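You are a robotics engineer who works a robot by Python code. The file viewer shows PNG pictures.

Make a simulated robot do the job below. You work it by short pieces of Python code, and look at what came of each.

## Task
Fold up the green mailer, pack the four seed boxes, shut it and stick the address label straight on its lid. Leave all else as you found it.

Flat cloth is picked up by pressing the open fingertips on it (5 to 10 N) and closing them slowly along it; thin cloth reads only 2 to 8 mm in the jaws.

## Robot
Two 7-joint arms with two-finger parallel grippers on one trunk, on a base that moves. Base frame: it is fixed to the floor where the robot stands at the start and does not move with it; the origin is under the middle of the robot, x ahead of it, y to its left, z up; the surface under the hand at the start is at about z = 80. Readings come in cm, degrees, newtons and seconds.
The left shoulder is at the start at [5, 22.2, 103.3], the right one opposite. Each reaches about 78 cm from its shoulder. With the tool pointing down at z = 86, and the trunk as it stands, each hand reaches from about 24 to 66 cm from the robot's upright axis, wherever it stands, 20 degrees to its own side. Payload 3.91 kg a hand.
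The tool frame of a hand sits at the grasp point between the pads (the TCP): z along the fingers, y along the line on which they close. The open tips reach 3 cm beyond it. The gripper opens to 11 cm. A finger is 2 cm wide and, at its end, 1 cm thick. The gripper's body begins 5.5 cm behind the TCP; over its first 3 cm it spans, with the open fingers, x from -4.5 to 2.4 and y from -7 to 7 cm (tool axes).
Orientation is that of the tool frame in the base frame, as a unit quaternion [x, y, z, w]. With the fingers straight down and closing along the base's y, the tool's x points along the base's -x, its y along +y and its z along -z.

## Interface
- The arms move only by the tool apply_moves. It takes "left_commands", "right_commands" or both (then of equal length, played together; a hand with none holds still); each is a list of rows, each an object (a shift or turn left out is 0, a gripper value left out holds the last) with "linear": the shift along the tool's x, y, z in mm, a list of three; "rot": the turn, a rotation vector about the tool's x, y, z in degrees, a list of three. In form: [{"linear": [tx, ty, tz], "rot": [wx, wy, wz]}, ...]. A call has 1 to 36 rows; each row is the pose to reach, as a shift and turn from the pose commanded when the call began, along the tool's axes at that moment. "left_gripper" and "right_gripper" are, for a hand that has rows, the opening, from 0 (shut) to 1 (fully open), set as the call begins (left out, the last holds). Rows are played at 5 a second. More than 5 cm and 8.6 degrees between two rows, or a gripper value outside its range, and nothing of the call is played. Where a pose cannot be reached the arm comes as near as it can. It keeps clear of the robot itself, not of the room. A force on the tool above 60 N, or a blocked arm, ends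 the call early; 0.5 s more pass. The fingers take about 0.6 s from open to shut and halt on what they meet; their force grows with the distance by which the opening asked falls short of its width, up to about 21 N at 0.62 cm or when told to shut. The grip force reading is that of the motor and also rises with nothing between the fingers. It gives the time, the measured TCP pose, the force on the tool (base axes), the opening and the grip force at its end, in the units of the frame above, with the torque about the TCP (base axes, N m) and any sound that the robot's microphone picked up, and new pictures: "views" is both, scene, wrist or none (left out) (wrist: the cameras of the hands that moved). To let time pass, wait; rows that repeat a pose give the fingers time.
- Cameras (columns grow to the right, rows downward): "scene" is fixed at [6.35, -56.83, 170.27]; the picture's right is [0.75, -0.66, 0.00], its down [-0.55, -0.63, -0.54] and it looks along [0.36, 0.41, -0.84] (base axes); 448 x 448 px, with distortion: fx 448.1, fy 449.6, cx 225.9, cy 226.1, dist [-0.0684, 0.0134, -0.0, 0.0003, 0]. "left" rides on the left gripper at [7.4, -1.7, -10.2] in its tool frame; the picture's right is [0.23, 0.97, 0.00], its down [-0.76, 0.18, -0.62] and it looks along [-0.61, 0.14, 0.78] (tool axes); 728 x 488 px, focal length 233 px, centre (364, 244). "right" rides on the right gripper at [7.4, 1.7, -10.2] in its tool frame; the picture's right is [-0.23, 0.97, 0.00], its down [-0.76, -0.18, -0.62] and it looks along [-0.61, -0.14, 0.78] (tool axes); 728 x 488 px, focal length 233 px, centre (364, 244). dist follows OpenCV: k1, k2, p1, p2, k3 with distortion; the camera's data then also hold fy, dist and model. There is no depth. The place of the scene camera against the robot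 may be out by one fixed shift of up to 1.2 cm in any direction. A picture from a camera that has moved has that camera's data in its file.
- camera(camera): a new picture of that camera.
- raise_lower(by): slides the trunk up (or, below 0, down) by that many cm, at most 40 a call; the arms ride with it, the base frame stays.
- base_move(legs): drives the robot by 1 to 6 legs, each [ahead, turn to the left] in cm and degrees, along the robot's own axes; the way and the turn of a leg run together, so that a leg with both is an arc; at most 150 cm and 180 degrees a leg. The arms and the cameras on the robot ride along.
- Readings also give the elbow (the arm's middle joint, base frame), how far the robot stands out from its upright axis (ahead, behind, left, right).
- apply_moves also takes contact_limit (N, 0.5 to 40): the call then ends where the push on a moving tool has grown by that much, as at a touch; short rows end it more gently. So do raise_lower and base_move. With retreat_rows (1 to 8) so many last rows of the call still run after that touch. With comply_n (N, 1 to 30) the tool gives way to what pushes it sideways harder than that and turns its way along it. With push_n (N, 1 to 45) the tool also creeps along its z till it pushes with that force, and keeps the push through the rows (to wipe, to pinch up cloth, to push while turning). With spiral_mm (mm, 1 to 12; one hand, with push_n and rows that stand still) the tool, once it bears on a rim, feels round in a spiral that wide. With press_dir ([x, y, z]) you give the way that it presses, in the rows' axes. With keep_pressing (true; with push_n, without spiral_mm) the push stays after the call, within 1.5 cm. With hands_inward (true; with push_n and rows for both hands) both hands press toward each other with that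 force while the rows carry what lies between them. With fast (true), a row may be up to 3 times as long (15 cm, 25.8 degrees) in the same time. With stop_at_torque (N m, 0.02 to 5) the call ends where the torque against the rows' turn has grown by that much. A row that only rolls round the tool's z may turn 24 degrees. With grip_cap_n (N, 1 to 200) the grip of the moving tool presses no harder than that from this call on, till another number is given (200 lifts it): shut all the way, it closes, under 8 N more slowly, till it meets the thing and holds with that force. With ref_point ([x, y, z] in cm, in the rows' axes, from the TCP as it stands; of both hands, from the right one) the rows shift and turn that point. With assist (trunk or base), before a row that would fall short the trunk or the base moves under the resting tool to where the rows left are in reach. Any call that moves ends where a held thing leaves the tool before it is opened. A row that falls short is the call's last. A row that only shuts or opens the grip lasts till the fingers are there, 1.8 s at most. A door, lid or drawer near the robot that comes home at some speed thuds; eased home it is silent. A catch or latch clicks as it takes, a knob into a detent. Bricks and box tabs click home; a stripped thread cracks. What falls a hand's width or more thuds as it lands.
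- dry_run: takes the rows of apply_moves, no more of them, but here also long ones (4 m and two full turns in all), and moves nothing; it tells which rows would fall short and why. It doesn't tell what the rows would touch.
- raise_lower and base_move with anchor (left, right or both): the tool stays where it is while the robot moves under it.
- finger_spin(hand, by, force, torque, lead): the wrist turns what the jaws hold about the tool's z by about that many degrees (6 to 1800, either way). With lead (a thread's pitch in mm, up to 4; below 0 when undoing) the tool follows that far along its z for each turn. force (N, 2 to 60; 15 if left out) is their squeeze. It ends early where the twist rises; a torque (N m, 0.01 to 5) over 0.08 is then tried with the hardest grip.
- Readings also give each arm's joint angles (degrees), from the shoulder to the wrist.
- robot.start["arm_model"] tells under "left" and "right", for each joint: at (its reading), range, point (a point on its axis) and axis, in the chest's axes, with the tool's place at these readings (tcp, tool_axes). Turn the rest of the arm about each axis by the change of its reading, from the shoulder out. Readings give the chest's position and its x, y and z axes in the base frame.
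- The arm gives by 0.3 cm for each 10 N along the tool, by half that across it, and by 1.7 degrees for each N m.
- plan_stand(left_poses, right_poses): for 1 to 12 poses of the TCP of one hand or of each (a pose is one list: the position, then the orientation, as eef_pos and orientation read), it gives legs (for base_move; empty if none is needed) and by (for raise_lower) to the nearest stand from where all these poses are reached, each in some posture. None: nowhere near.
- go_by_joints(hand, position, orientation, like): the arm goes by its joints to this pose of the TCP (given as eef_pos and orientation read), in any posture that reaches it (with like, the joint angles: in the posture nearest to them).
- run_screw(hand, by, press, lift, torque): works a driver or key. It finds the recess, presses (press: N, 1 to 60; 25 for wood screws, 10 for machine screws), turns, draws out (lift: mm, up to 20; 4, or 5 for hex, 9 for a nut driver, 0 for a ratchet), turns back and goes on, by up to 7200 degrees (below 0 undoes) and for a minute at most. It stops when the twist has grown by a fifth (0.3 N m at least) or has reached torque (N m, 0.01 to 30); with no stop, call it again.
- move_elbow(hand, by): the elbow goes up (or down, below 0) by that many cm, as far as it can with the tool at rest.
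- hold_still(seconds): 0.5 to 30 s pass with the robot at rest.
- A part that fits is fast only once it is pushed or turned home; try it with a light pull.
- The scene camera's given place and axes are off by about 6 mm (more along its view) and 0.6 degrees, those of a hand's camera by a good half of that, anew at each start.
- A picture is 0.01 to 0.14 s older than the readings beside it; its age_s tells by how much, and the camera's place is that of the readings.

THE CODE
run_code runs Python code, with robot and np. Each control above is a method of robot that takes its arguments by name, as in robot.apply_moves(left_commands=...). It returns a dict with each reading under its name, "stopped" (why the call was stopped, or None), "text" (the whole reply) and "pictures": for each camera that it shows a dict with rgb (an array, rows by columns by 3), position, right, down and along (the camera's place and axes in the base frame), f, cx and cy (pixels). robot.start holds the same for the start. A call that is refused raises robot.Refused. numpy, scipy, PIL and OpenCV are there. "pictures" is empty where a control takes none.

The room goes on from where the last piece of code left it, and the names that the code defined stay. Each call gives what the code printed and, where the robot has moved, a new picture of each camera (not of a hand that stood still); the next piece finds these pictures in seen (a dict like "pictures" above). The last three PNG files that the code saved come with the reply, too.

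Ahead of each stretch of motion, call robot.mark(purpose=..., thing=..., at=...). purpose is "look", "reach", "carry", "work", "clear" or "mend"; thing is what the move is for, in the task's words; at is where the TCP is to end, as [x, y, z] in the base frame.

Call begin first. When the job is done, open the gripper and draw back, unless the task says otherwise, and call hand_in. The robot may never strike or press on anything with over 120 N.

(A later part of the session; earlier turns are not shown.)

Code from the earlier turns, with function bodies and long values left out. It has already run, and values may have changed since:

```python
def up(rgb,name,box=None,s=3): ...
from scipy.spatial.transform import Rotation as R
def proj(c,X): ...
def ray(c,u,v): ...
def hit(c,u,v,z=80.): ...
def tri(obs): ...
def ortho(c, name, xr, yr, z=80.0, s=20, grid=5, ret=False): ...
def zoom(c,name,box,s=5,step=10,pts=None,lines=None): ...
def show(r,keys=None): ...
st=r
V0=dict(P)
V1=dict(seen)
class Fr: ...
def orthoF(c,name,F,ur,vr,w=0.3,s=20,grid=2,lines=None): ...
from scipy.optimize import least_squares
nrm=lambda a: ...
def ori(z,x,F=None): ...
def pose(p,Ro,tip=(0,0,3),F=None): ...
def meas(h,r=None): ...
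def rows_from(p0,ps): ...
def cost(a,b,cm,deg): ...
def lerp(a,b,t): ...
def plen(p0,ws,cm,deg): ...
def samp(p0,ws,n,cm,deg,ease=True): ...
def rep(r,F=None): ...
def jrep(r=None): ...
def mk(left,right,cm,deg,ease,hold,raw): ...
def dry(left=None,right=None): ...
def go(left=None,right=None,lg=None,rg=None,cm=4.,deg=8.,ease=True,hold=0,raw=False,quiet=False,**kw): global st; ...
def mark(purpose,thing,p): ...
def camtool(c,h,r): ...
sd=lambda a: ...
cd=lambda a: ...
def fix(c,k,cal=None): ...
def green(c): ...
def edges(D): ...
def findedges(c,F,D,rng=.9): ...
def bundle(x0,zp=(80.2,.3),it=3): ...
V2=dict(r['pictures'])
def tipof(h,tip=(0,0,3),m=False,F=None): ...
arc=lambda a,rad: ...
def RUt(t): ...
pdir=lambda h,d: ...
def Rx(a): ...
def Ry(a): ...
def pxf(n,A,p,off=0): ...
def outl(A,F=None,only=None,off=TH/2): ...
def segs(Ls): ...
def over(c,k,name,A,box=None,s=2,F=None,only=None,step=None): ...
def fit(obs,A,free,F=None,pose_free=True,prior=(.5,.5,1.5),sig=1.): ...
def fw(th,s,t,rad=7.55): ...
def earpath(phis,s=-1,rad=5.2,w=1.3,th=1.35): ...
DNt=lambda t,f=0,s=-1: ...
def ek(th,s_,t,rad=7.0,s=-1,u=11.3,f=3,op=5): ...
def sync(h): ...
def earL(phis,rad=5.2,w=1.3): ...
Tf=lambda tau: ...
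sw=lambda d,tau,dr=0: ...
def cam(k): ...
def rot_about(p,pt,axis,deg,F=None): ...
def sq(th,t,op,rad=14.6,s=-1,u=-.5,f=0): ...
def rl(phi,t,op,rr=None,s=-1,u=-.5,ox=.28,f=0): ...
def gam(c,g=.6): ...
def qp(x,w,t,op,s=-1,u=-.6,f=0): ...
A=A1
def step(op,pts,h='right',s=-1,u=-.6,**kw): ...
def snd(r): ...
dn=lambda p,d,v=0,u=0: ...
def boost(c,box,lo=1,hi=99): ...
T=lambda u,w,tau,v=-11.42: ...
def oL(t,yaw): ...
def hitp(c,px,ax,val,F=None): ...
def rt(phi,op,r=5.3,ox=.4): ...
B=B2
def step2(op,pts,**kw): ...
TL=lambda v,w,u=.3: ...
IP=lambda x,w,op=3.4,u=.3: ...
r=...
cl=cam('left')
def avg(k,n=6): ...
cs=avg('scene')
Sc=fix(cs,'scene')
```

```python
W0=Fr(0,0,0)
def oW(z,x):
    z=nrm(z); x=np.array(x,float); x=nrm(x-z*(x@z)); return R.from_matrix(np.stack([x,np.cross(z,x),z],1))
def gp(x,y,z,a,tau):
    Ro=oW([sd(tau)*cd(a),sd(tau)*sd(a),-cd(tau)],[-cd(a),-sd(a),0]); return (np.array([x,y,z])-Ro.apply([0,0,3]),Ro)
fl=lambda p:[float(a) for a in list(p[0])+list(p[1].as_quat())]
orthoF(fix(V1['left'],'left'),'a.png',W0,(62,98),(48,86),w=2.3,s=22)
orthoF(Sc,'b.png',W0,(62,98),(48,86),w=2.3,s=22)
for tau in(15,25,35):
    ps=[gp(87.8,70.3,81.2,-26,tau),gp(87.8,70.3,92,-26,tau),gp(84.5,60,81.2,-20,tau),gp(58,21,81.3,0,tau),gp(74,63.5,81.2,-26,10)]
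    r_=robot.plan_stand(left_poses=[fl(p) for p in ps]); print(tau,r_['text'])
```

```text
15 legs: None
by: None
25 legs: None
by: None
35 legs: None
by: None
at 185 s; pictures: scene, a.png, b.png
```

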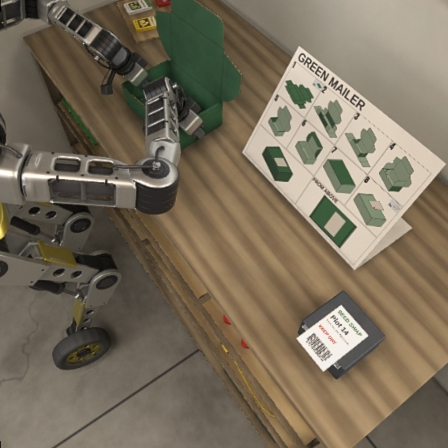

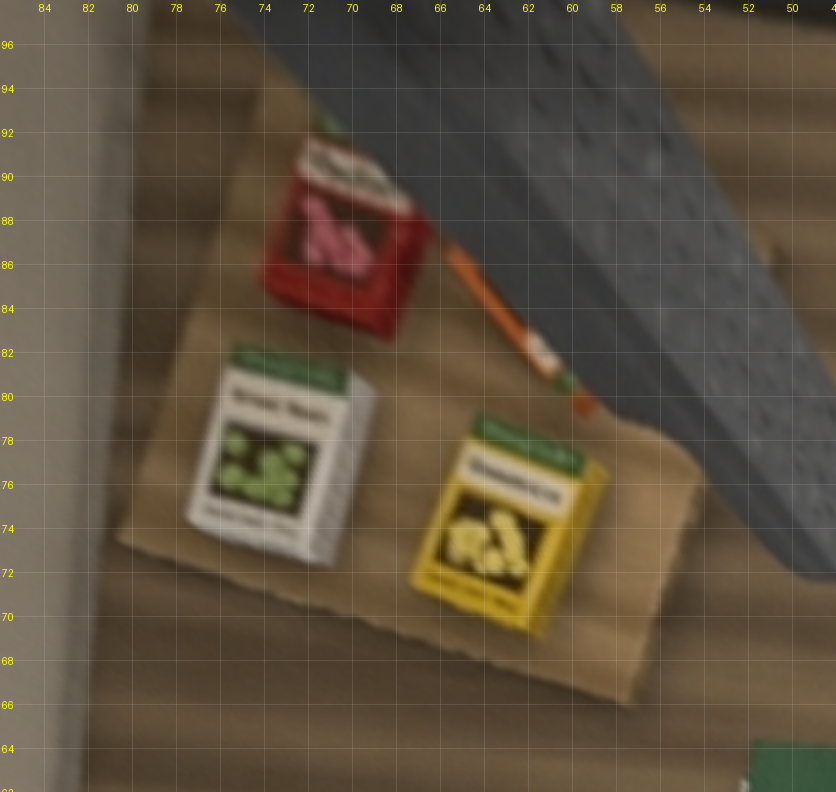

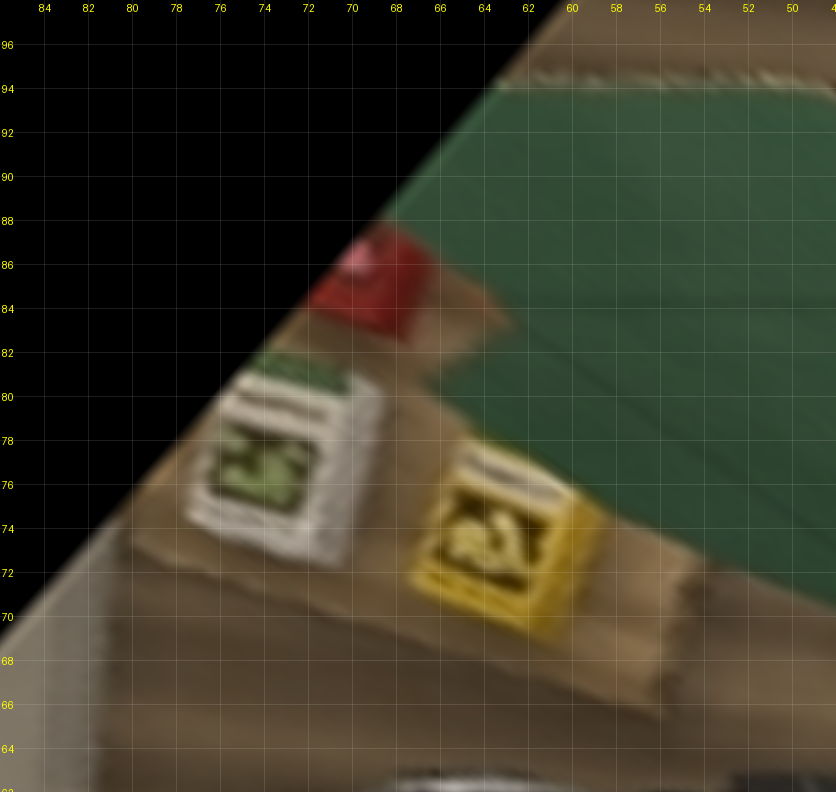

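```python
for a in(-24,10,66):
  for tau in(25,40,55,70):
    r_=robot.plan_stand(left_poses=[fl(gp(87.8,70.3,81.2,a,tau))]); print(a,tau,r_['text'].replace('\n',' '))
zoom(gam(cs,.8),'a.png',(0,170,200,400),5,10)
print(robot.start['arm_model']['left'])
print(robot.start['text'])
```

```text
-24 25 legs: None by: None
-24 40 legs: None by: None
-24 55 legs: [[0.0, -63.4], [-16.77, 0.0], [0.0, 33.4]] by: -10.0
-24 70 legs: [[0.0, -63.4], [-16.77, 0.0], [0.0, 33.4]] by: -20.0
10 25 legs: None by: None
10 40 legs: [[0.0, -63.4], [-16.77, 0.0], [0.0, 33.4]] by: -10.0
10 55 legs: [[0.0, -63.4], [-16.77, 0.0], [0.0, 33.4]] by: -10.0
10 70 legs: [[0.0, -63.4], [-16.77, 0.0], [0.0, 33.4]] by: -20.0
66 25 legs: None by: None
66 40 legs: None by: None
66 55 legs: None by: None
66 70 legs: [[0.0, -63.4], [-16.77, 0.0], [0.0, 3.4]] by: -20.0
{'at': [110.41, 14.78, -80.08, 65.9, -77.21, 111.41, -124.7], 'range': [[-66.0, 170.0], [-23.0, 147.0], [-147.0, 147.0], [2.0, 144.0], [-164.0, 164.0], [-115.0, 115.0], [-172.0, 172.0]], 'point': [[5.0, 15.78, 0.0], [5.0, 22.22, 0.0], [13.09, 24.5, 3.01], [32.32, 27.91, 10.53], [38.72, 22.1, 14.31], [49.1, 7.12, 21.46], [49.1, 7.12, 15.96]], 'axis': [[0.0, -1.0, 0.0], [-0.3487, 0.0, 0.9372], [-0.9062, -0.2552, -0.3372], [0.3847, -0.1666, -0.9079], [-0.5302, 0.7653, -0.3651], [0.822, 0.5695, 0.0001], [-0.0001, 0.0, 1.0]], 'slides': [False, False, False, False, False, False, False], 'tcp': [49.1, 7.12, 2.46], 'tool_axes': [[-1.0, -0.0003, -0.0001], [-0.0003, 1.0, 0.0], [0.0001, 0.0, -1.0]]}
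clock: 0.0
left_eef_pos: [49.16, 7.2, 105.76]
left_orientation: [-0.001, 1.0, -0.001, 0.001]
left_wrist_force: [-0.1, -0.1, 0.0]
left_wrist_torque: [0.02, 0.0, -0.01]
left_gripper_width: 10.99
left_grasp_force: 0.0
left_joint angles: [110.4, 14.8, -80.1, 65.9, -77.2, 111.4, -124.7]
left_elbow: [32.01, 27.81, 113.78]
right_eef_pos: [34.87, -20.46, 98.51]
right_orientation: [0.0, 1.0, 0.0, 0.0]
right_wrist_force: [0.3, 0.0, 0.6]
right_wrist_torque: [0.0, 0.01, 0.0]
right_gripper_width: 11.0
right_grasp_force: 0.1
right_joint angles: [91.5, 51.2, -61.4, 119.2, 106.4, -115.2, 71.9]
right_elbow: [25.02, -44.05, 105.14]
trunk travel left (down, up): [-27.5, 20.7]
robot x, y, heading: [-0.26, -0.24, 0.1]
stands out: [53.8, 29.3, 34.7, 51.2]
chest position: [-0.03, 0.11, 103.19]
chest axes: [[1.0, 0.0, 0.0], [0.0, 1.0, 0.0], [0.0, 0.0, 1.0]]
at 185 s; pictures: scene, a.png
```

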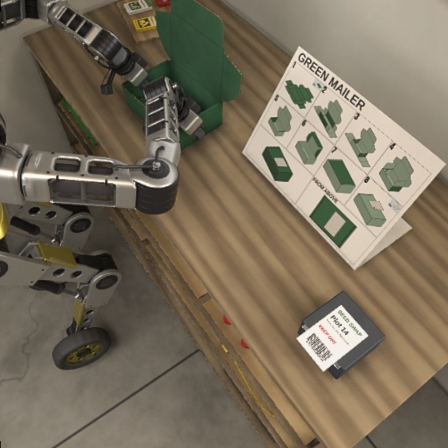

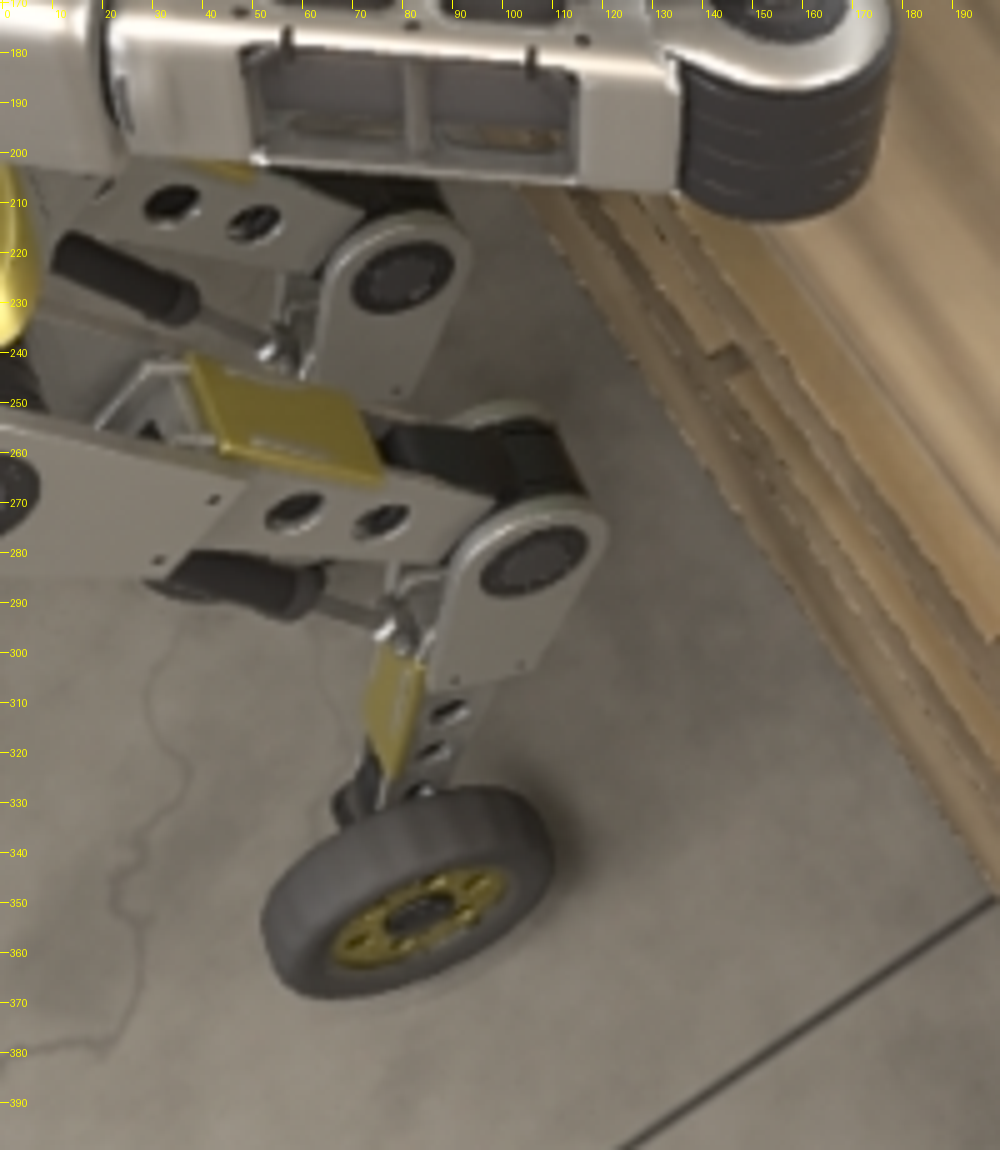

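```python
RB=Fr(6.22,31.56,-10.8,0)
s_=least_squares(lambda x:proj(Sc,RB.w([0,x[0],x[1]]))-[83,352],[-25,11]); print('wheel hub',s_.x)
s_=least_squares(lambda x:np.r_[proj(Sc,RB.w([x[0],x[2],x[1]]))-[106,281.5],proj(Sc,RB.w([x[0],x[3],x[1]]))-[80,225],(x[2]+x[3]+8)*.5],[20,40,-18,10]); print('knee',s_.x,s_.fun)
X,Z,yo,yi=s_.x
for px in((121,276),(110,340),(52,358)):
    o=RB.l(np.asarray(Sc['position'])); d=RB.R.T@ray(Sc,*px); y=yo if px[1]<300 else -27; print(px,(o+d*(y-o[1])/d[1]).round(1))
zoom(gam(cs,.7),'a.png',(0,0,448,448),2.6,50)
```

```text
wheel hub [-32.14069612  40.71142711]
knee [ 14.42452575  43.50851798 -15.87993611   7.87993611] [ 4.18619729e-03 -1.94125132e-03 -4.53803517e-03  2.07396346e-03
  7.85879806e-10]
(121, 276) [ 19.2 -15.9  42.5]
(110, 340) [  7.3 -27.   27. ]
(52, 358) [ -9.7 -27.   35.2]
at 185 s; pictures: a.png
```

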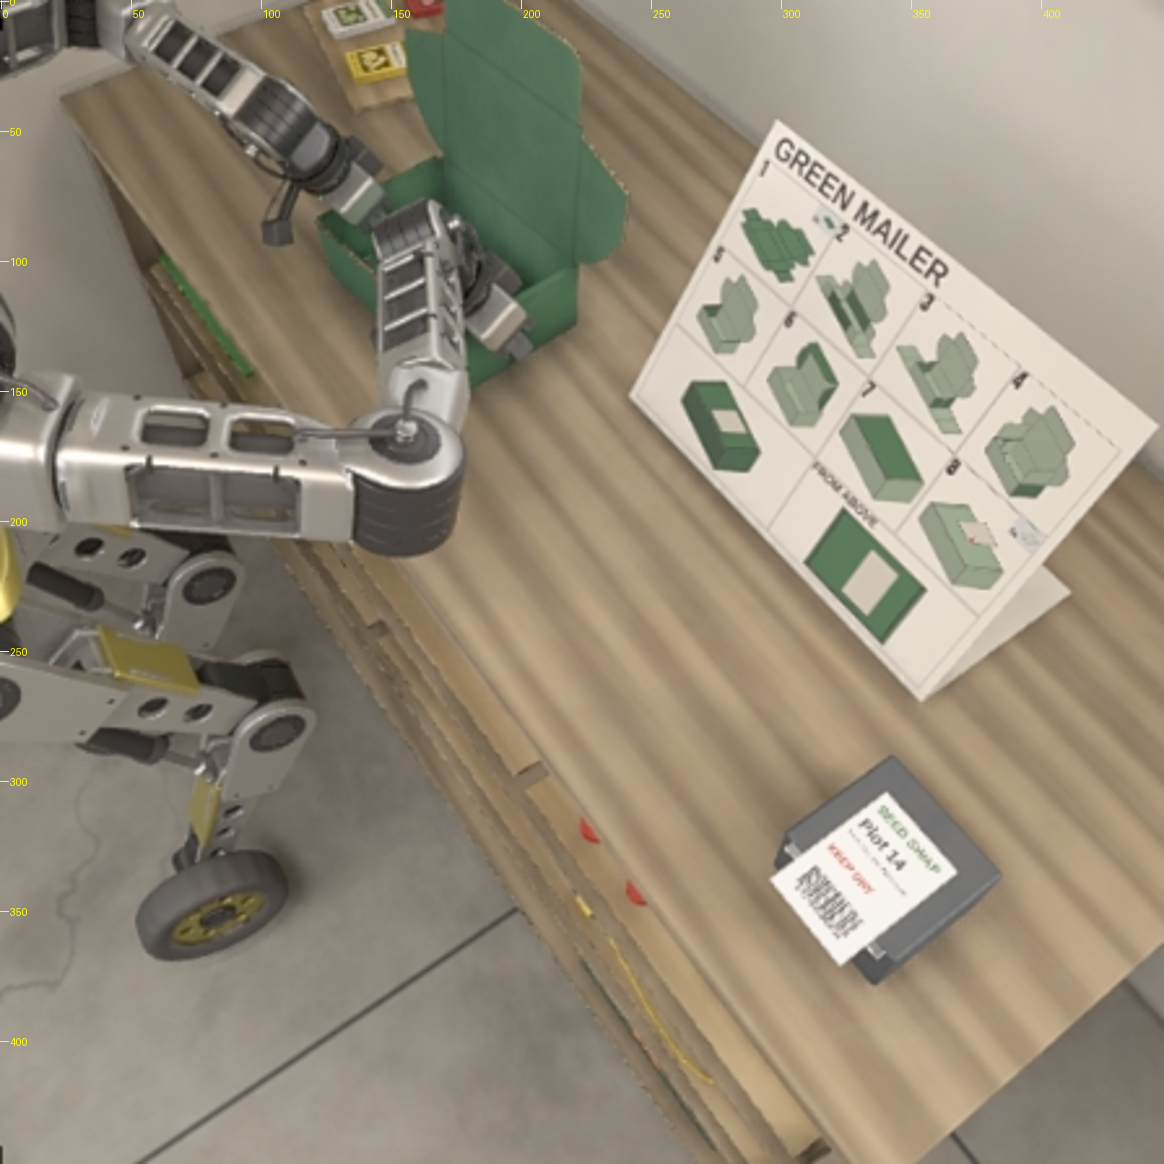

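```python
print([k for k in st])
def virt(p,stand,dz=0):
    x,y,h=st['robot_x,_y,_heading'] if 'robot_x,_y,_heading' in st else cur()
    Q=R.from_euler('z',h-stand[2],degrees=True)
    return (Q.apply(p[0]-[stand[0],stand[1],dz])+[x,y,0],Q*p[1])
def cur():
    l=[l for l in st['text'].split('\n') if l.startswith('robot x')][0]; return eval(l.split(':')[1])
print(cur())
# card top-left corner
bl=hit(Sc,242,152,80); br=hit(Sc,354,269,80); e=nrm(bl-br); d=ray(Sc,299,46); o=np.asarray(Sc['position']); print('card',bl.round(1),br.round(1),(o+d*((bl-o)@e)/(d@e)).round(1))
BN=Fr(51,25.5,-5)
def gpB(F,u,v,w,tau): return gp(*F.w([u,v,w]),F.a,tau)
for S in((7.5,47,-48),(7.5,44,-45),(7.5,50,-45)):
  for tau in(20,28):
    ps=[gp(87.6,70.4,90,-24,tau),gp(87.6,70.4,81,-24,tau),gp(87.6,70.4,90,-24,tau),gpB(BN,1,3.7,13,tau),gpB(BN,1,-3.7,1.2,tau)]
    print(S,tau,end=' '); dry(left=[virt(p,S) for p in ps])
```

```text
['stopped', 'text', 'clock', 'left_eef_pos', 'left_orientation', 'left_wrist_force', 'left_wrist_torque', 'left_gripper_width', 'left_grasp_force', 'left_joint angles', 'left_elbow', 'right_eef_pos', 'right_orientation', 'right_wrist_force', 'right_wrist_torque', 'right_gripper_width', 'right_grasp_force', 'right_joint angles', 'right_elbow', "left joints allow a turn about the tool's z of", 'trunk travel left (down, up)', 'robot x, y, heading', 'stands out', 'chest position', 'chest axes', 'heard', 'stopped in row 10 (left hand)', 'pictures']
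[6.22, 31.55, -10.8]
card [62.   1.9 80. ] [ 58.4 -40.1  80. ] [ 77.1   0.6 106.1]
(7.5, 47, -48) 20 DRY left hand would fall short: row 1, 2, 3, 4 (row 1: joint 7 at its end (1 is at the shoulder); short by 10.7 cm and 2.0 degrees; another posture of the arm reaches the last pose; with assist the robot looks for a place from which the rows are in reach)
(7.5, 47, -48) 28 DRY left hand would fall short: row 1, 2, 3, 4 (row 1: joint 7 at its end (1 is at the shoulder); short by 9.5 cm and 2.0 degrees; another posture of the arm reaches the last pose; with assist the robot looks for a place from which the rows are in reach)
(7.5, 44, -45) 20 DRY left hand would fall short: row 1, 2, 3, 4 (row 1: joint 7 at its end (1 is at the shoulder); short by 12.2 cm and 2.0 degrees; another posture of the arm reaches the last pose; with assist the robot looks for a place from which the rows are in reach)
(7.5, 44, -45) 28 DRY left hand would fall short: row 1, 2, 3, 4 (row 1: joint 7 at its end (1 is at the shoulder); short by 11.0 cm and 2.0 degrees; another posture of the arm reaches the last pose; with assist the robot looks for a place from which the rows are in reach)
(7.5, 50, -45) 20 DRY left hand would fall short: row 1, 2, 3, 4 (row 1: joint 7 at its end (1 is at the shoulder); short by 8.0 cm and 2.0 degrees; another posture of the arm reaches the last pose; with assist the robot looks for a place from which the rows are in reach)
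(7.5, 50, -45) 28 DRY left hand would fall short: row 1, 2, 3 (row 1: joint 7 at its end (1 is at the shoulder); short by 6.2 cm and 1.0 degrees; another posture of the arm reaches the last pose; with assist the robot looks for a place from which the rows are in reach)
at 185 s; pictures: scene
```

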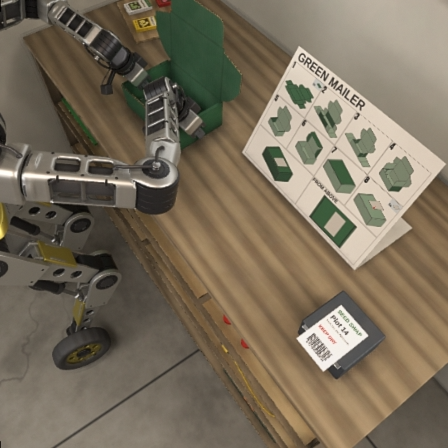

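```python
def gq(x,y,z,a,tau,yaw=0):
    # camera on the far side; yaw = extra roll about the tool's z
    Ro=oW([sd(tau)*cd(a),sd(tau)*sd(a),-cd(tau)],[cd(a),sd(a),0])*R.from_euler('z',yaw,degrees=True); return (np.array([x,y,z])-Ro.apply([0,0,3]),Ro)
def gqB(F,u,v,w,tau): return gq(*F.w([u,v,w]),F.a,tau)
print(st['left_joint angles'],st['right_joint angles'])
lead=[gq(54,38,95,0,25,170),gq(54,42,97,0,25,90),gq(56,48,97,0,25,0)]
for S in((7.5,47,-48),(7.5,44,-45),(7.5,40,-45),(6.2,31.6,-45)):
  for tau in(20,28,35):
    ps=[gq(87.6,70.4,90,-24,tau),gq(87.6,70.4,81,-24,tau),gq(87.6,70.4,90,-24,tau),gqB(BN,2,3.7,13,tau),gqB(BN,2,-3.7,1.2,tau)]
    print(S,tau,end=' '); dry(left=lead+[virt(p,S) for p in ps])
```

```text
[71.3, 37.8, -86.7, 109.7, -133.4, 84.5, -95.3] [76.8, 31.4, -91.3, 98.0, 53.7, -69.3, 62.1]
(7.5, 47, -48) 20 DRY left hand would fall short: row 3, 4, 5, 6, 7, 8 (row 3: joint 7 at its end (1 is at the shoulder); short by 2.5 cm and 108.0 degrees; another posture of the arm reaches the last pose; with assist the robot looks for a place from which the rows are in reach)
(7.5, 47, -48) 28 DRY left hand would fall short: row 3, 4, 5, 6, 7, 8 (row 3: joint 7 at its end (1 is at the shoulder); short by 2.5 cm and 108.0 degrees; another posture of the arm reaches the last pose; with assist the robot looks for a place from which the rows are in reach)
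(7.5, 47, -48) 35 DRY left hand would fall short: row 3, 4, 5, 6, 7, 8 (row 3: joint 7 at its end (1 is at the shoulder); short by 2.5 cm and 108.0 degrees; another posture of the arm reaches the last pose; with assist the robot looks for a place from which the rows are in reach)
(7.5, 44, -45) 20 DRY left hand would fall short: row 3, 4, 5, 6, 7, 8 (row 3: joint 7 at its end (1 is at the shoulder); short by 2.5 cm and 108.0 degrees; another posture of the arm reaches the last pose; with assist the robot looks for a place from which the rows are in reach)
(7.5, 44, -45) 28 DRY left hand would fall short: row 3, 4, 5, 6, 7, 8 (row 3: joint 7 at its end (1 is at the shoulder); short by 2.5 cm and 108.0 degrees; another posture of the arm reaches the last pose; with assist the robot looks for a place from which the rows are in reach)
(7.5, 44, -45) 35 DRY left hand would fall short: row 3, 4, 5, 6, 7, 8 (row 3: joint 7 at its end (1 is at the shoulder); short by 2.5 cm and 108.0 degrees; another posture of the arm reaches the last pose; with assist the robot looks for a place from which the rows are in reach)
(7.5, 40, -45) 20 DRY left hand would fall short: row 3, 4, 5, 6, 7, 8 (row 3: joint 7 at its end (1 is at the shoulder); short by 2.5 cm and 108.0 degrees; another posture of the arm reaches the last pose; with assist the robot looks for a place from which the rows are in reach)
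(7.5, 40, -45) 28 DRY left hand would fall short: row 3, 4, 5, 6, 7, 8 (row 3: joint 7 at its end (1 is at the shoulder); short by 2.5 cm and 108.0 degrees; another posture of the arm reaches the last pose; with assist the robot looks for a place from which the rows are in reach)
(7.5, 40, -45) 35 DRY left hand would fall short: row 3, 4, 5, 6, 7, 8 (row 3: joint 7 at its end (1 is at the shoulder); short by 2.5 cm and 108.0 degrees; another posture of the arm reaches the last pose; with assist the robot looks for a place from which the rows are in reach)
(6.2, 31.6, -45) 20 DRY left hand would fall short: row 3, 4, 5, 6, 7, 8 (row 3: joint 7 at its end (1 is at the shoulder); short by 2.5 cm and 108.0 degrees; another posture of the arm reaches the last pose; with assist the robot looks for a place from which the rows are in reach)
(6.2, 31.6, -45) 28 DRY left hand would fall short: row 3, 4, 5, 6, 7, 8 (row 3: joint 7 at its end (1 is at the shoulder); short by 2.5 cm and 108.0 degrees; another posture of the arm reaches the last pose; with assist the robot looks for a place from which the rows are in reach)
(6.2, 31.6, -45) 35 DRY left hand would fall short: row 3, 4, 5, 6, 7, 8 (row 3: joint 7 at its end (1 is at the shoulder); short by 2.5 cm and 108.0 degrees; another posture of the arm reaches the last pose; with assist the robot looks for a place from which the rows are in reach)
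at 185 s; pictures: scene
```

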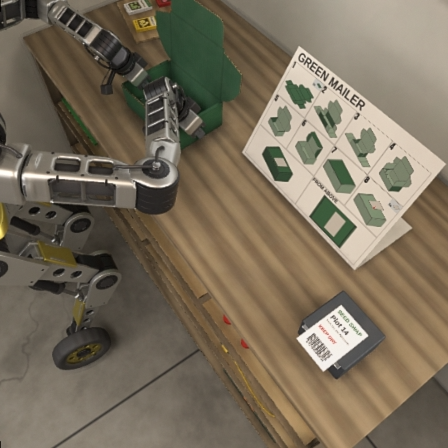

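```python
AM=robot.start['arm_model']
def fk(h,q,upto=None):
    m=AM[h]; Rm=np.eye(3); t=np.zeros(3); pts=[]
    for i in range(7):
        a=np.array(m['axis'][i],float); a/=np.linalg.norm(a); p=np.array(m['point'][i],float); pts.append(Rm@p+t)
        Ri=R.from_rotvec(a*np.radians(q[i]-m['at'][i])).as_matrix(); t=Rm@(p-Ri@p)+t; Rm=Rm@Ri
    return Rm@np.array(m['tcp'])+t, Rm@np.array(m['tool_axes']).T, np.array(pts)
def chest(S,z=110.5): return np.array([S[0],S[1],z]),R.from_euler('z',S[2],degrees=True).as_matrix()
def ik(h,p,S,q0,z=110.5,wq=.004,ez=-4):
    o,C=chest(S,z); pt=C.T@(p[0]-o); Rt=C.T@p[1].as_matrix(); rg=np.array(AM[h]['range'])
    def f(q):
        a,b,pts=fk(h,q); return np.r_[a-pt,np.degrees(R.from_matrix(b.T@Rt).as_rotvec())*.3,(q-q0)*wq,(pts[3][2]-ez)*.01]
    s=least_squares(f,np.clip(q0,rg[:,0]+2.1,rg[:,1]-2.1),bounds=(rg[:,0]+2,rg[:,1]-2)); a,b,pts=fk(h,s.x)
    return s.x,np.linalg.norm(s.fun[:3]),np.linalg.norm(s.fun[3:6])/.3,pts@C.T+o
def iks(h,ps,S,q0,z=110.5,pr=True,**kw):
    q=np.array(q0,float)
    for p in ps:
        q,e,ea,pts=ik(h,p,S,q,z,**kw)
        if pr: print('  q',q.round(0).astype(int),'err',round(e,1),round(ea,1),'elbow',pts[3].round(0),'wrist',pts[5].round(0),'d',round(np.linalg.norm(pts[5]-pts[1]),1))
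    return q
for h in('left','right'):
    a,b,pts=fk(h,st[h+'_joint angles']); C=np.array(st['chest axes']).T; print(C@a+st['chest position'],st[h+'_eef_pos'],(C@pts[3]+st['chest position']).round(1),st[h+'_elbow'])
qL=np.array(st['left_joint angles']); qL[6]+=150
for S in((7.5,47,-48),(7.5,42,-45),(7.5,51,-42)):
  for tau in(22,30):
    print(S,tau); iks('left',[gq(87.6,70.4,89,-24,tau),gq(87.6,70.4,81,-24,tau),gqB(BN,2,3.7,13,tau),gqB(BN,2,-3.7,1.2,tau)],S,qL)
```

```text
[55.41563435 36.36418254 83.92143659] [55.37, 36.29, 84.13] [ 41.3  64.5 102.8] [41.47, 64.55, 102.78]
[55.51599799 13.38305696 84.00064241] [55.54, 13.26, 84.13] [ 29.5  -9.5 104.6] [29.36, -9.78, 104.91]
(7.5, 47, -48) 22
  q [ 76  88 -78  49 -83  67 -17] err 0.0 0.0 elbow [ 51.  76. 110.] wrist [ 80.  74. 109.] d 55.0
  q [ 64  85 -84  44 -69  54 -22] err 0.0 0.0 elbow [ 52.  75. 109.] wrist [ 80.  74. 101.] d 55.7
  q [  87   47  -80  118 -109  106  109] err 0.0 0.0 elbow [ 57.  56. 110.] wrist [ 45.  30. 113.] d 33.6
  q [  77   33  -91  100 -122   93  111] err 0.0 0.0 elbow [ 55.  49. 105.] wrist [ 44.  22. 102.] d 40.7
(7.5, 47, -48) 30
  q [ 83  95 -90  59 -79  56 -15] err 0.0 0.0 elbow [ 49.  79. 111.] wrist [ 78.  75. 108.] d 52.9
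  q [  74   91 -100   54  -62   41  -22] err 0.0 0.0 elbow [ 50.  77. 110.] wrist [ 78.  75. 100.] d 53.9
  q [  94   45  -92  122 -113  104  116] err 0.0 0.0 elbow [ 57.  55. 112.] wrist [ 42.  30. 112.] d 32.0
  q [  82   30 -100  103 -126   93  119] err 0.0 0.0 elbow [ 55.  47. 106.] wrist [ 42.  23. 100.] d 39.7
(7.5, 42, -45) 22
  q [ 71  83 -68  37 -84  70 -27] err 0.0 0.0 elbow [ 51.  71. 109.] wrist [ 80.  74. 109.] d 56.8
  q [ 57  78 -69  31 -72  60 -33] err 0.0 0.0 elbow [ 52.  70. 107.] wrist [ 80.  74. 101.] d 57.5
  q [  76   50  -68  125 -113  111  106] err 0.0 0.0 elbow [ 56.  55. 106.] wrist [ 45.  30. 113.] d 30.7
  q [  70   37  -83  108 -128   98  109] err 0.0 0.0 elbow [ 55.  49. 102.] wrist [ 44.  22. 102.] d 37.5
(7.5, 42, -45) 30
  q [ 78  91 -85  49 -73  57 -25] err 0.0 0.1 elbow [ 49.  74. 110.] wrist [ 78.  75. 108.] d 54.9
  q [ 65  86 -91  44 -54  45 -34] err 0.0 0.0 elbow [ 50.  73. 109.] wrist [ 78.  75. 100.] d 55.8
  q [  87   50  -83  129 -116  108  113] err 0.0 0.0 elbow [ 57.  55. 110.] wrist [ 42.  30. 112.] d 28.9
  q [  77   35  -95  111 -131   97  117] err 0.0 0.0 elbow [ 55.  48. 104.] wrist [ 42.  23. 100.] d 36.4
(7.5, 51, -42) 22
  q [ 72  76 -66  50 -94  71 -10] err 0.0 0.0 elbow [ 52.  79. 108.] wrist [ 80.  74. 109.] d 54.8
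  q [ 62  73 -68  45 -88  59 -12] err 0.0 0.0 elbow [ 52.  78. 106.] wrist [ 80.  74. 101.] d 55.6
  q [  81   30  -73  103 -117  110  102] err 0.0 0.0 elbow [ 55.  56. 107.] wrist [ 45.  30. 113.] d 39.5
  q [  74   17  -85   83 -127   94  102] err 0.0 0.0 elbow [ 51.  50. 103.] wrist [ 44.  22. 102.] d 46.5
(7.5, 51, -42) 30
  q [ 71  83 -73  60 -88  58  -6] err 0.0 0.0 elbow [ 50.  82. 109.] wrist [ 78.  75. 108.] d 52.6
  q [ 61  80 -76  56 -81  45  -9] err 0.0 0.0 elbow [ 50.  81. 107.] wrist [ 78.  75. 100.] d 53.6
  q [  84   29  -80  107 -122  109  107] err 0.0 0.0 elbow [ 55.  56. 108.] wrist [ 42.  30. 112.] d 37.9
  q [  76   15  -91   86 -131   94  109] err 0.0 0.0 elbow [ 51.  50. 103.] wrist [ 42.  23. 100.] d 45.6
at 185 s; pictures: none, as the robot has not moved
```

```python
def vcam(h,p,ref):
    # camera for a tool pose, from the present mount
    c=fix(ref,h); p0,R0_=meas(h); Q=p[1]*R0_.inv(); o=dict(c); o['position']=p[0]+Q.apply(np.asarray(c['position'])-p0)
    for k in('right','down','along'): o[k]=Q.apply(np.asarray(c[k]))
    return o
Bs=B; B=Fr(57.02,24.64,.42); pp=sq(81,69,7.2,14,1); B=Bs
vc=vcam('left',pp,cam('left')); o=vc['position']
d=ray(vc,130,135); t=(103+.087*o[1]-o[0])/(d[0]-.087*d[1]); Pb=o+d*t; print('shelf back corner',Pb.round(1))
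for px in((100,62),(0,115),(0,165),(78,214)):
    d=ray(vc,*px); print(px,(o+d*(Pb[2]-o[2])/d[2]).round(1))
```

```text
shelf back corner [ 96.6 -73.2 140.8]
(100, 62) [ 72.3 -70.7 140.8]
(0, 115) [ 75.2 -20.1 140.8]
(0, 165) [ 82.2 -12.9 140.8]
(78, 214) [101.3 -23.9 140.8]
at 185 s; pictures: none, as the robot has not moved
```

```python
sync('left'); sync('right')
B=Fr(B.o[0],B.o[1]+.27,B.a)
def mvF(p,F0,F1,dz=0):
    Q=R.from_euler('z',F1.a-F0.a,degrees=True); return (F1.w(F0.l(p[0]))+[0,0,dz],Q*p[1])
Lt,Rt_=mvF(meas('left'),B,BN,.05),mvF(meas('right'),B,BN,.05)
RC=Fr(6.22,31.55,-10.8,0)
B_old=B; B=BN
def tipW(p): return p[0]+p[1].apply([0,0,3])
# park poses in the robot's frame
pl_=RC.w([43,19,94]); pr_=RC.w([40,-22,95])
LP=gq(*pl_,-10.8+10,20); RP=gp(*pr_,-10.8,15)
Lup=pose([-1.5,11.4,9.6],Tf(25)); Rup=pose([-1.5,-11.4,9.6],Tf(25))
Lm=gq(*(tipW(Lup)*.45+pl_*.55+[0,0,1]),-3,20,100)
q=iks('left',[Lt,Lup,Lm,LP],cur(),st['left_joint angles']); q=iks('right',[Rt_,Rup,RP],cur(),st['right_joint angles'])
print(B.l(pl_),B.l(pr_))
dry(left=[Lt,Lup,Lm],right=[Rt_,Rup,RP])
```

```text
q [  73   42  -90  121 -134   85  -93] err 0.0 0.0 elbow [ 41.  66. 104.] wrist [ 42.  38. 101.] d 32.3
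  q [  81   43  -82  127 -120   94  -93] err 0.0 0.0 elbow [ 41.  67. 107.] wrist [ 41.  38. 110.] d 29.8
  q [  77   45  -69  124 -111  102  -21] err 0.0 0.0 elbow [ 40.  68. 106.] wrist [ 44.  40. 114.] d 31.2
  q [  69   46  -57  124 -114  109   75] err 0.0 0.0 elbow [ 39.  69. 104.] wrist [ 44.  42. 115.] d 31.2
  q [ 77  35 -94 114  49 -77  78] err 0.0 0.0 elbow [ 28. -11. 105.] wrist [ 41.  15. 101.] d 35.3
  q [ 84  36 -85 120  62 -88  77] err 0.0 0.0 elbow [ 29. -12. 108.] wrist [ 39.  15. 110.] d 32.9
  q [ 87  60 -74 127  83 -95  65] err 0.0 0.0 elbow [ 18. -19. 110.] wrist [ 36.   4. 116.] d 29.9
[-0.4369507  16.68145645 14.        ] [ -7.56490101 -23.80548372  15.        ]
DRY every row is in reach
at 185 s; pictures: scene
```

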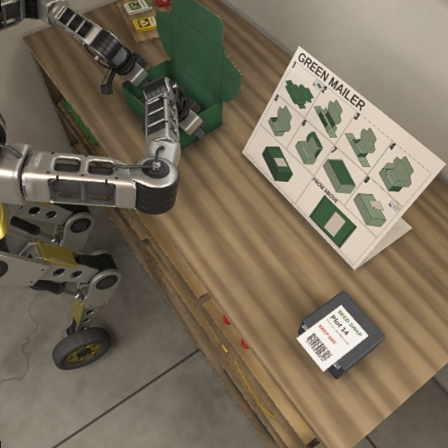

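```python
pl_=RC.w([41,18,93.5]); LP=gq(*pl_,-3,20,100)
mark('carry','green mailer',Lt)
r=go(left=[Lt],right=[Rt_],cm=1.6,deg=3,hold=1)
mark('clear','green mailer',LP)
r=go(left=[pose([-.5,11.4,4.5],Tf(28)),Lup,LP],right=[pose([-.5,-11.4,4.5],Tf(28)),Rup,RP],lg=3.5,rg=3.5,cm=3,deg=7)
A.update(oL=90,rL=90,iL=90,F=85,K=84,eFL=90,eKL=90)
cs=cam('scene'); over(gam(cs,.7),'scene','a.png',A,(70,0,260,190),5,only=['base','F','K','lid','T','dL','dR','oL','oR','rL','rR'])
```

```text
L tip [ 0.36 11.51  1.44] F [ 0.7 -0.6  0.6] T [-0.09  0.28 -0.02] w 0.95 g 8.4 err [ 0.01 -0.   -0.07] 0.6
R tip [  0.58 -11.58   1.55] F [ 0.  -0.3 -1.1] T [ 0.06 -0.13  0.09] w 0.92 g 20.5 err [ 0.03 -0.06  0.03] 0.5
  >> left joints allow a turn about the tool's z of: [110.0, -300.0] | right joints allow a turn about the tool's z of: [160.0, -280.0]
L tip [-2.59 15.75 13.44] F [-0.3 -0.3  0.4] T [-0.03  0.03 -0.04] w 3.57 g 0.0 err [-0.1  -0.15 -0.07] 0.8
R tip [ -7.47 -23.8   15.06] F [ 0.5  0.1 -0.3] T [ 0.   -0.01 -0.02] w 3.49 g 0.1 err [ 0.1  -0.01  0.06] 0.4
  >> left joints allow a turn about the tool's z of: [150.0, -190.0] | right joints allow a turn about the tool's z of: [100.0, -230.0]
at 191 s; pictures: scene, right, left, a.png
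```

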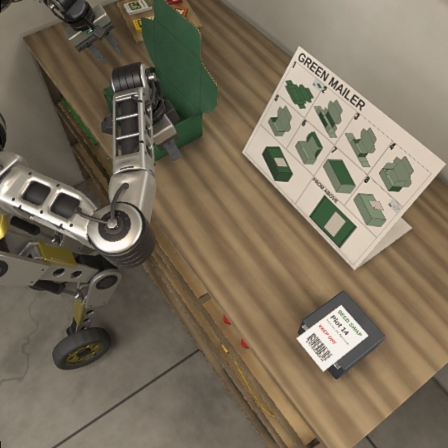

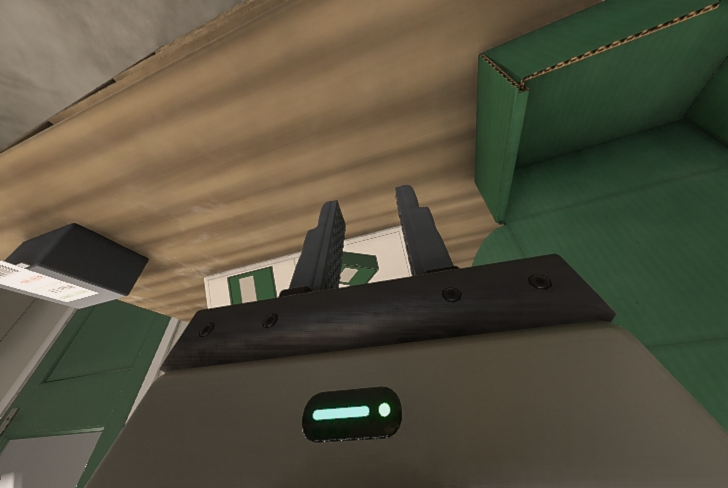

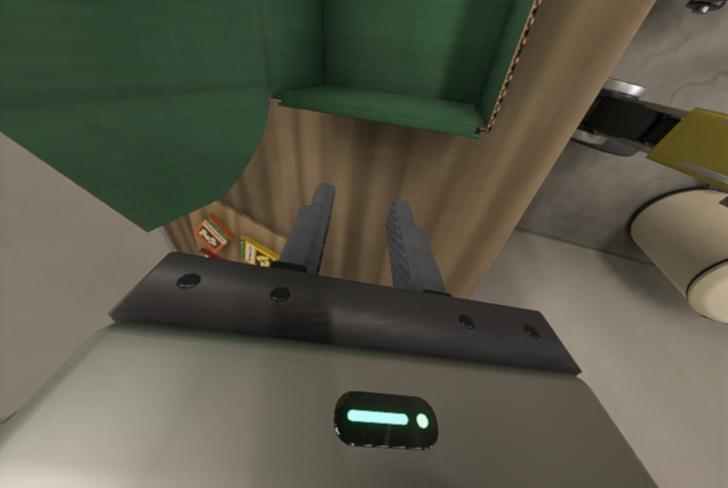

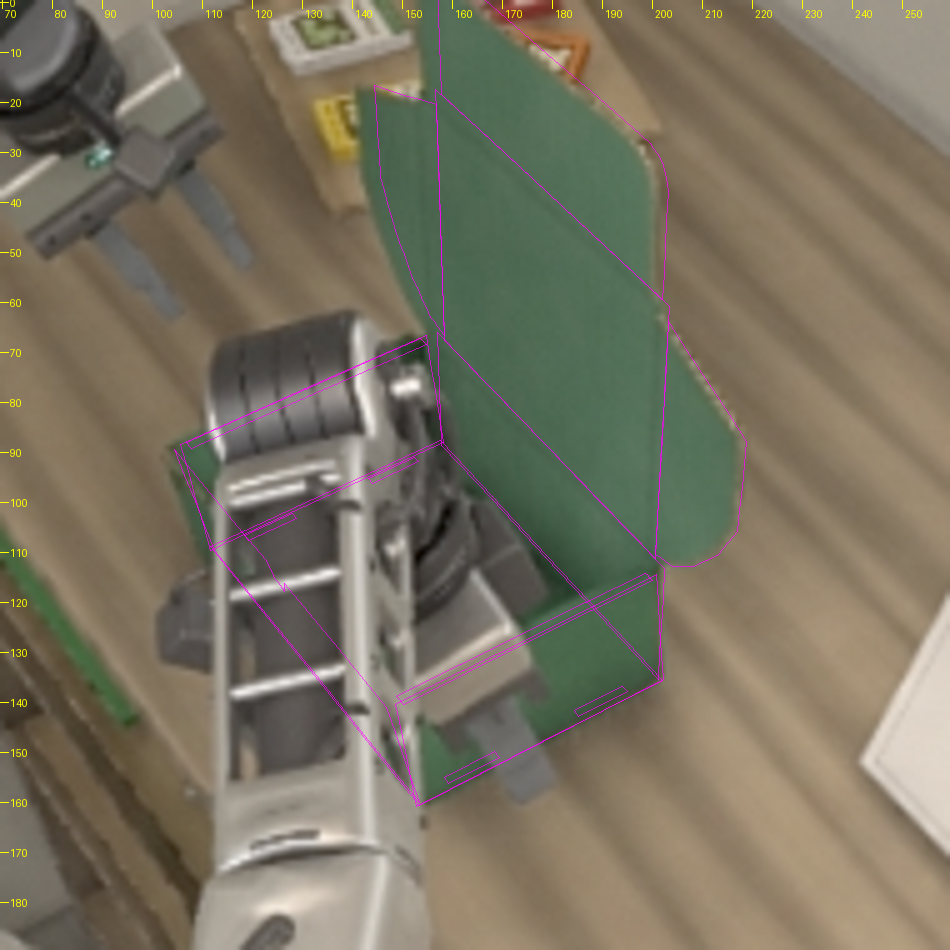

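```python
V3={k:avg(k,4) for k in('scene','left','right')}
zoom(gam(V3['left'],.7),'a.png',(480,0,728,360),3.5,20)
Lc=fix(V3['left'],'left')
for px in((630,225),(636,207),(650,196),(670,190),(632,240),(515,228),(600,250),(630,258)): print(px,hit(Lc,*px,0.).round(1))
for z in(25,30,35,40): print(z,hit(Lc,690,300,z).round(1),hit(Lc,722,262,z).round(1))
for z in(40,45,50): print('knee',z,RC.l(hit(Lc,580,125,z)).round(1),RC.l(hit(Lc,600,85,z)).round(1),RC.l(hit(Lc,600,150,z)).round(1))
print('edge',hit(Lc,655,0,80.).round(1),hit(Lc,580,125,80.).round(1),hit(Lc,480,290,80.).round(1))
```

```text
(630, 225) [-24.2  82.    0. ]
(636, 207) [-21.8  74.7   0. ]
(650, 196) [-23.   70.1   0. ]
(670, 190) [-26.6  67.1   0. ]
(632, 240) [-28.3  88.    0. ]
(515, 228) [11.5 92.3  0. ]
(600, 250) [-21.6  95.1  -0. ]
(630, 258) [-32.3  96.1  -0. ]
25 [-35.5  92.2  25. ] [-32.3  77.1  25. ]
30 [-30.6  88.6  30. ] [-27.5  74.4  30. ]
35 [-25.6  85.1  35. ] [-22.7  71.8  35. ]
40 [-20.6  81.5  40. ] [-17.9  69.1  40. ]
knee 40 [13.  15.1 40. ] [14.5  8.3 40. ] [ 6.6 18.3 40. ]
knee 45 [14.9 14.7 45. ] [16.2  8.4 45. ] [ 8.9 17.6 45. ]
knee 50 [16.8 14.3 50. ] [18.   8.6 50. ] [11.3 17.  50. ]
edge [35.5 30.8 80. ] [35.9 38.  80. ] [37.3 58.9 80. ]
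at 191 s; pictures: a.png
```

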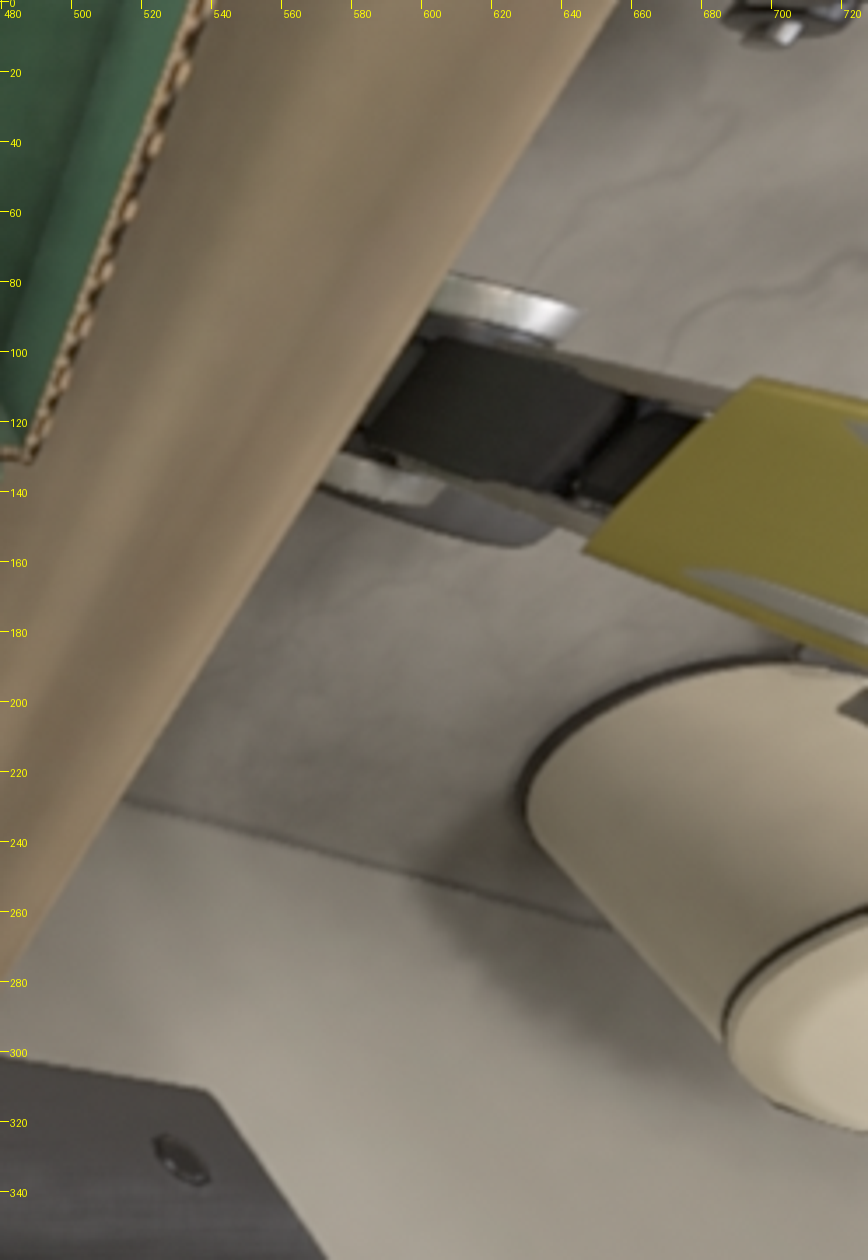

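```python
robot.mark(purpose='reach',thing='seed boxes',at=[48.0,27.0,96.0])
st=robot.base_move(legs=[[-3,-84],[-14,0],[3,48]])
sync('left'); sync('right'); rep(st); print(cur(),st['left_elbow'],st['chest position'])
cl=cam('left'); zoom(gam(cl,.7),'a.png',(0,0,728,330),1.9,50)
```

```text
L tip [-3.37  2.48 13.49] F [0.2 0.2 0.5] T [ 0.01  0.01 -0.01] w 3.57 g 0.0 err [0. 0. 0.] 0.0
R tip [-29.62 -27.27  15.1 ] F [0.4 0.3 0.4] T [0.02 0.03 0.01] w 3.49 g 0.0 err [0. 0. 0.] 0.0
[6.1, 44.95, -45.3] [55.07, 57.35, 106.46] [6.32, 44.72, 110.8]
at 198 s; pictures: scene, right, left, a.png
```

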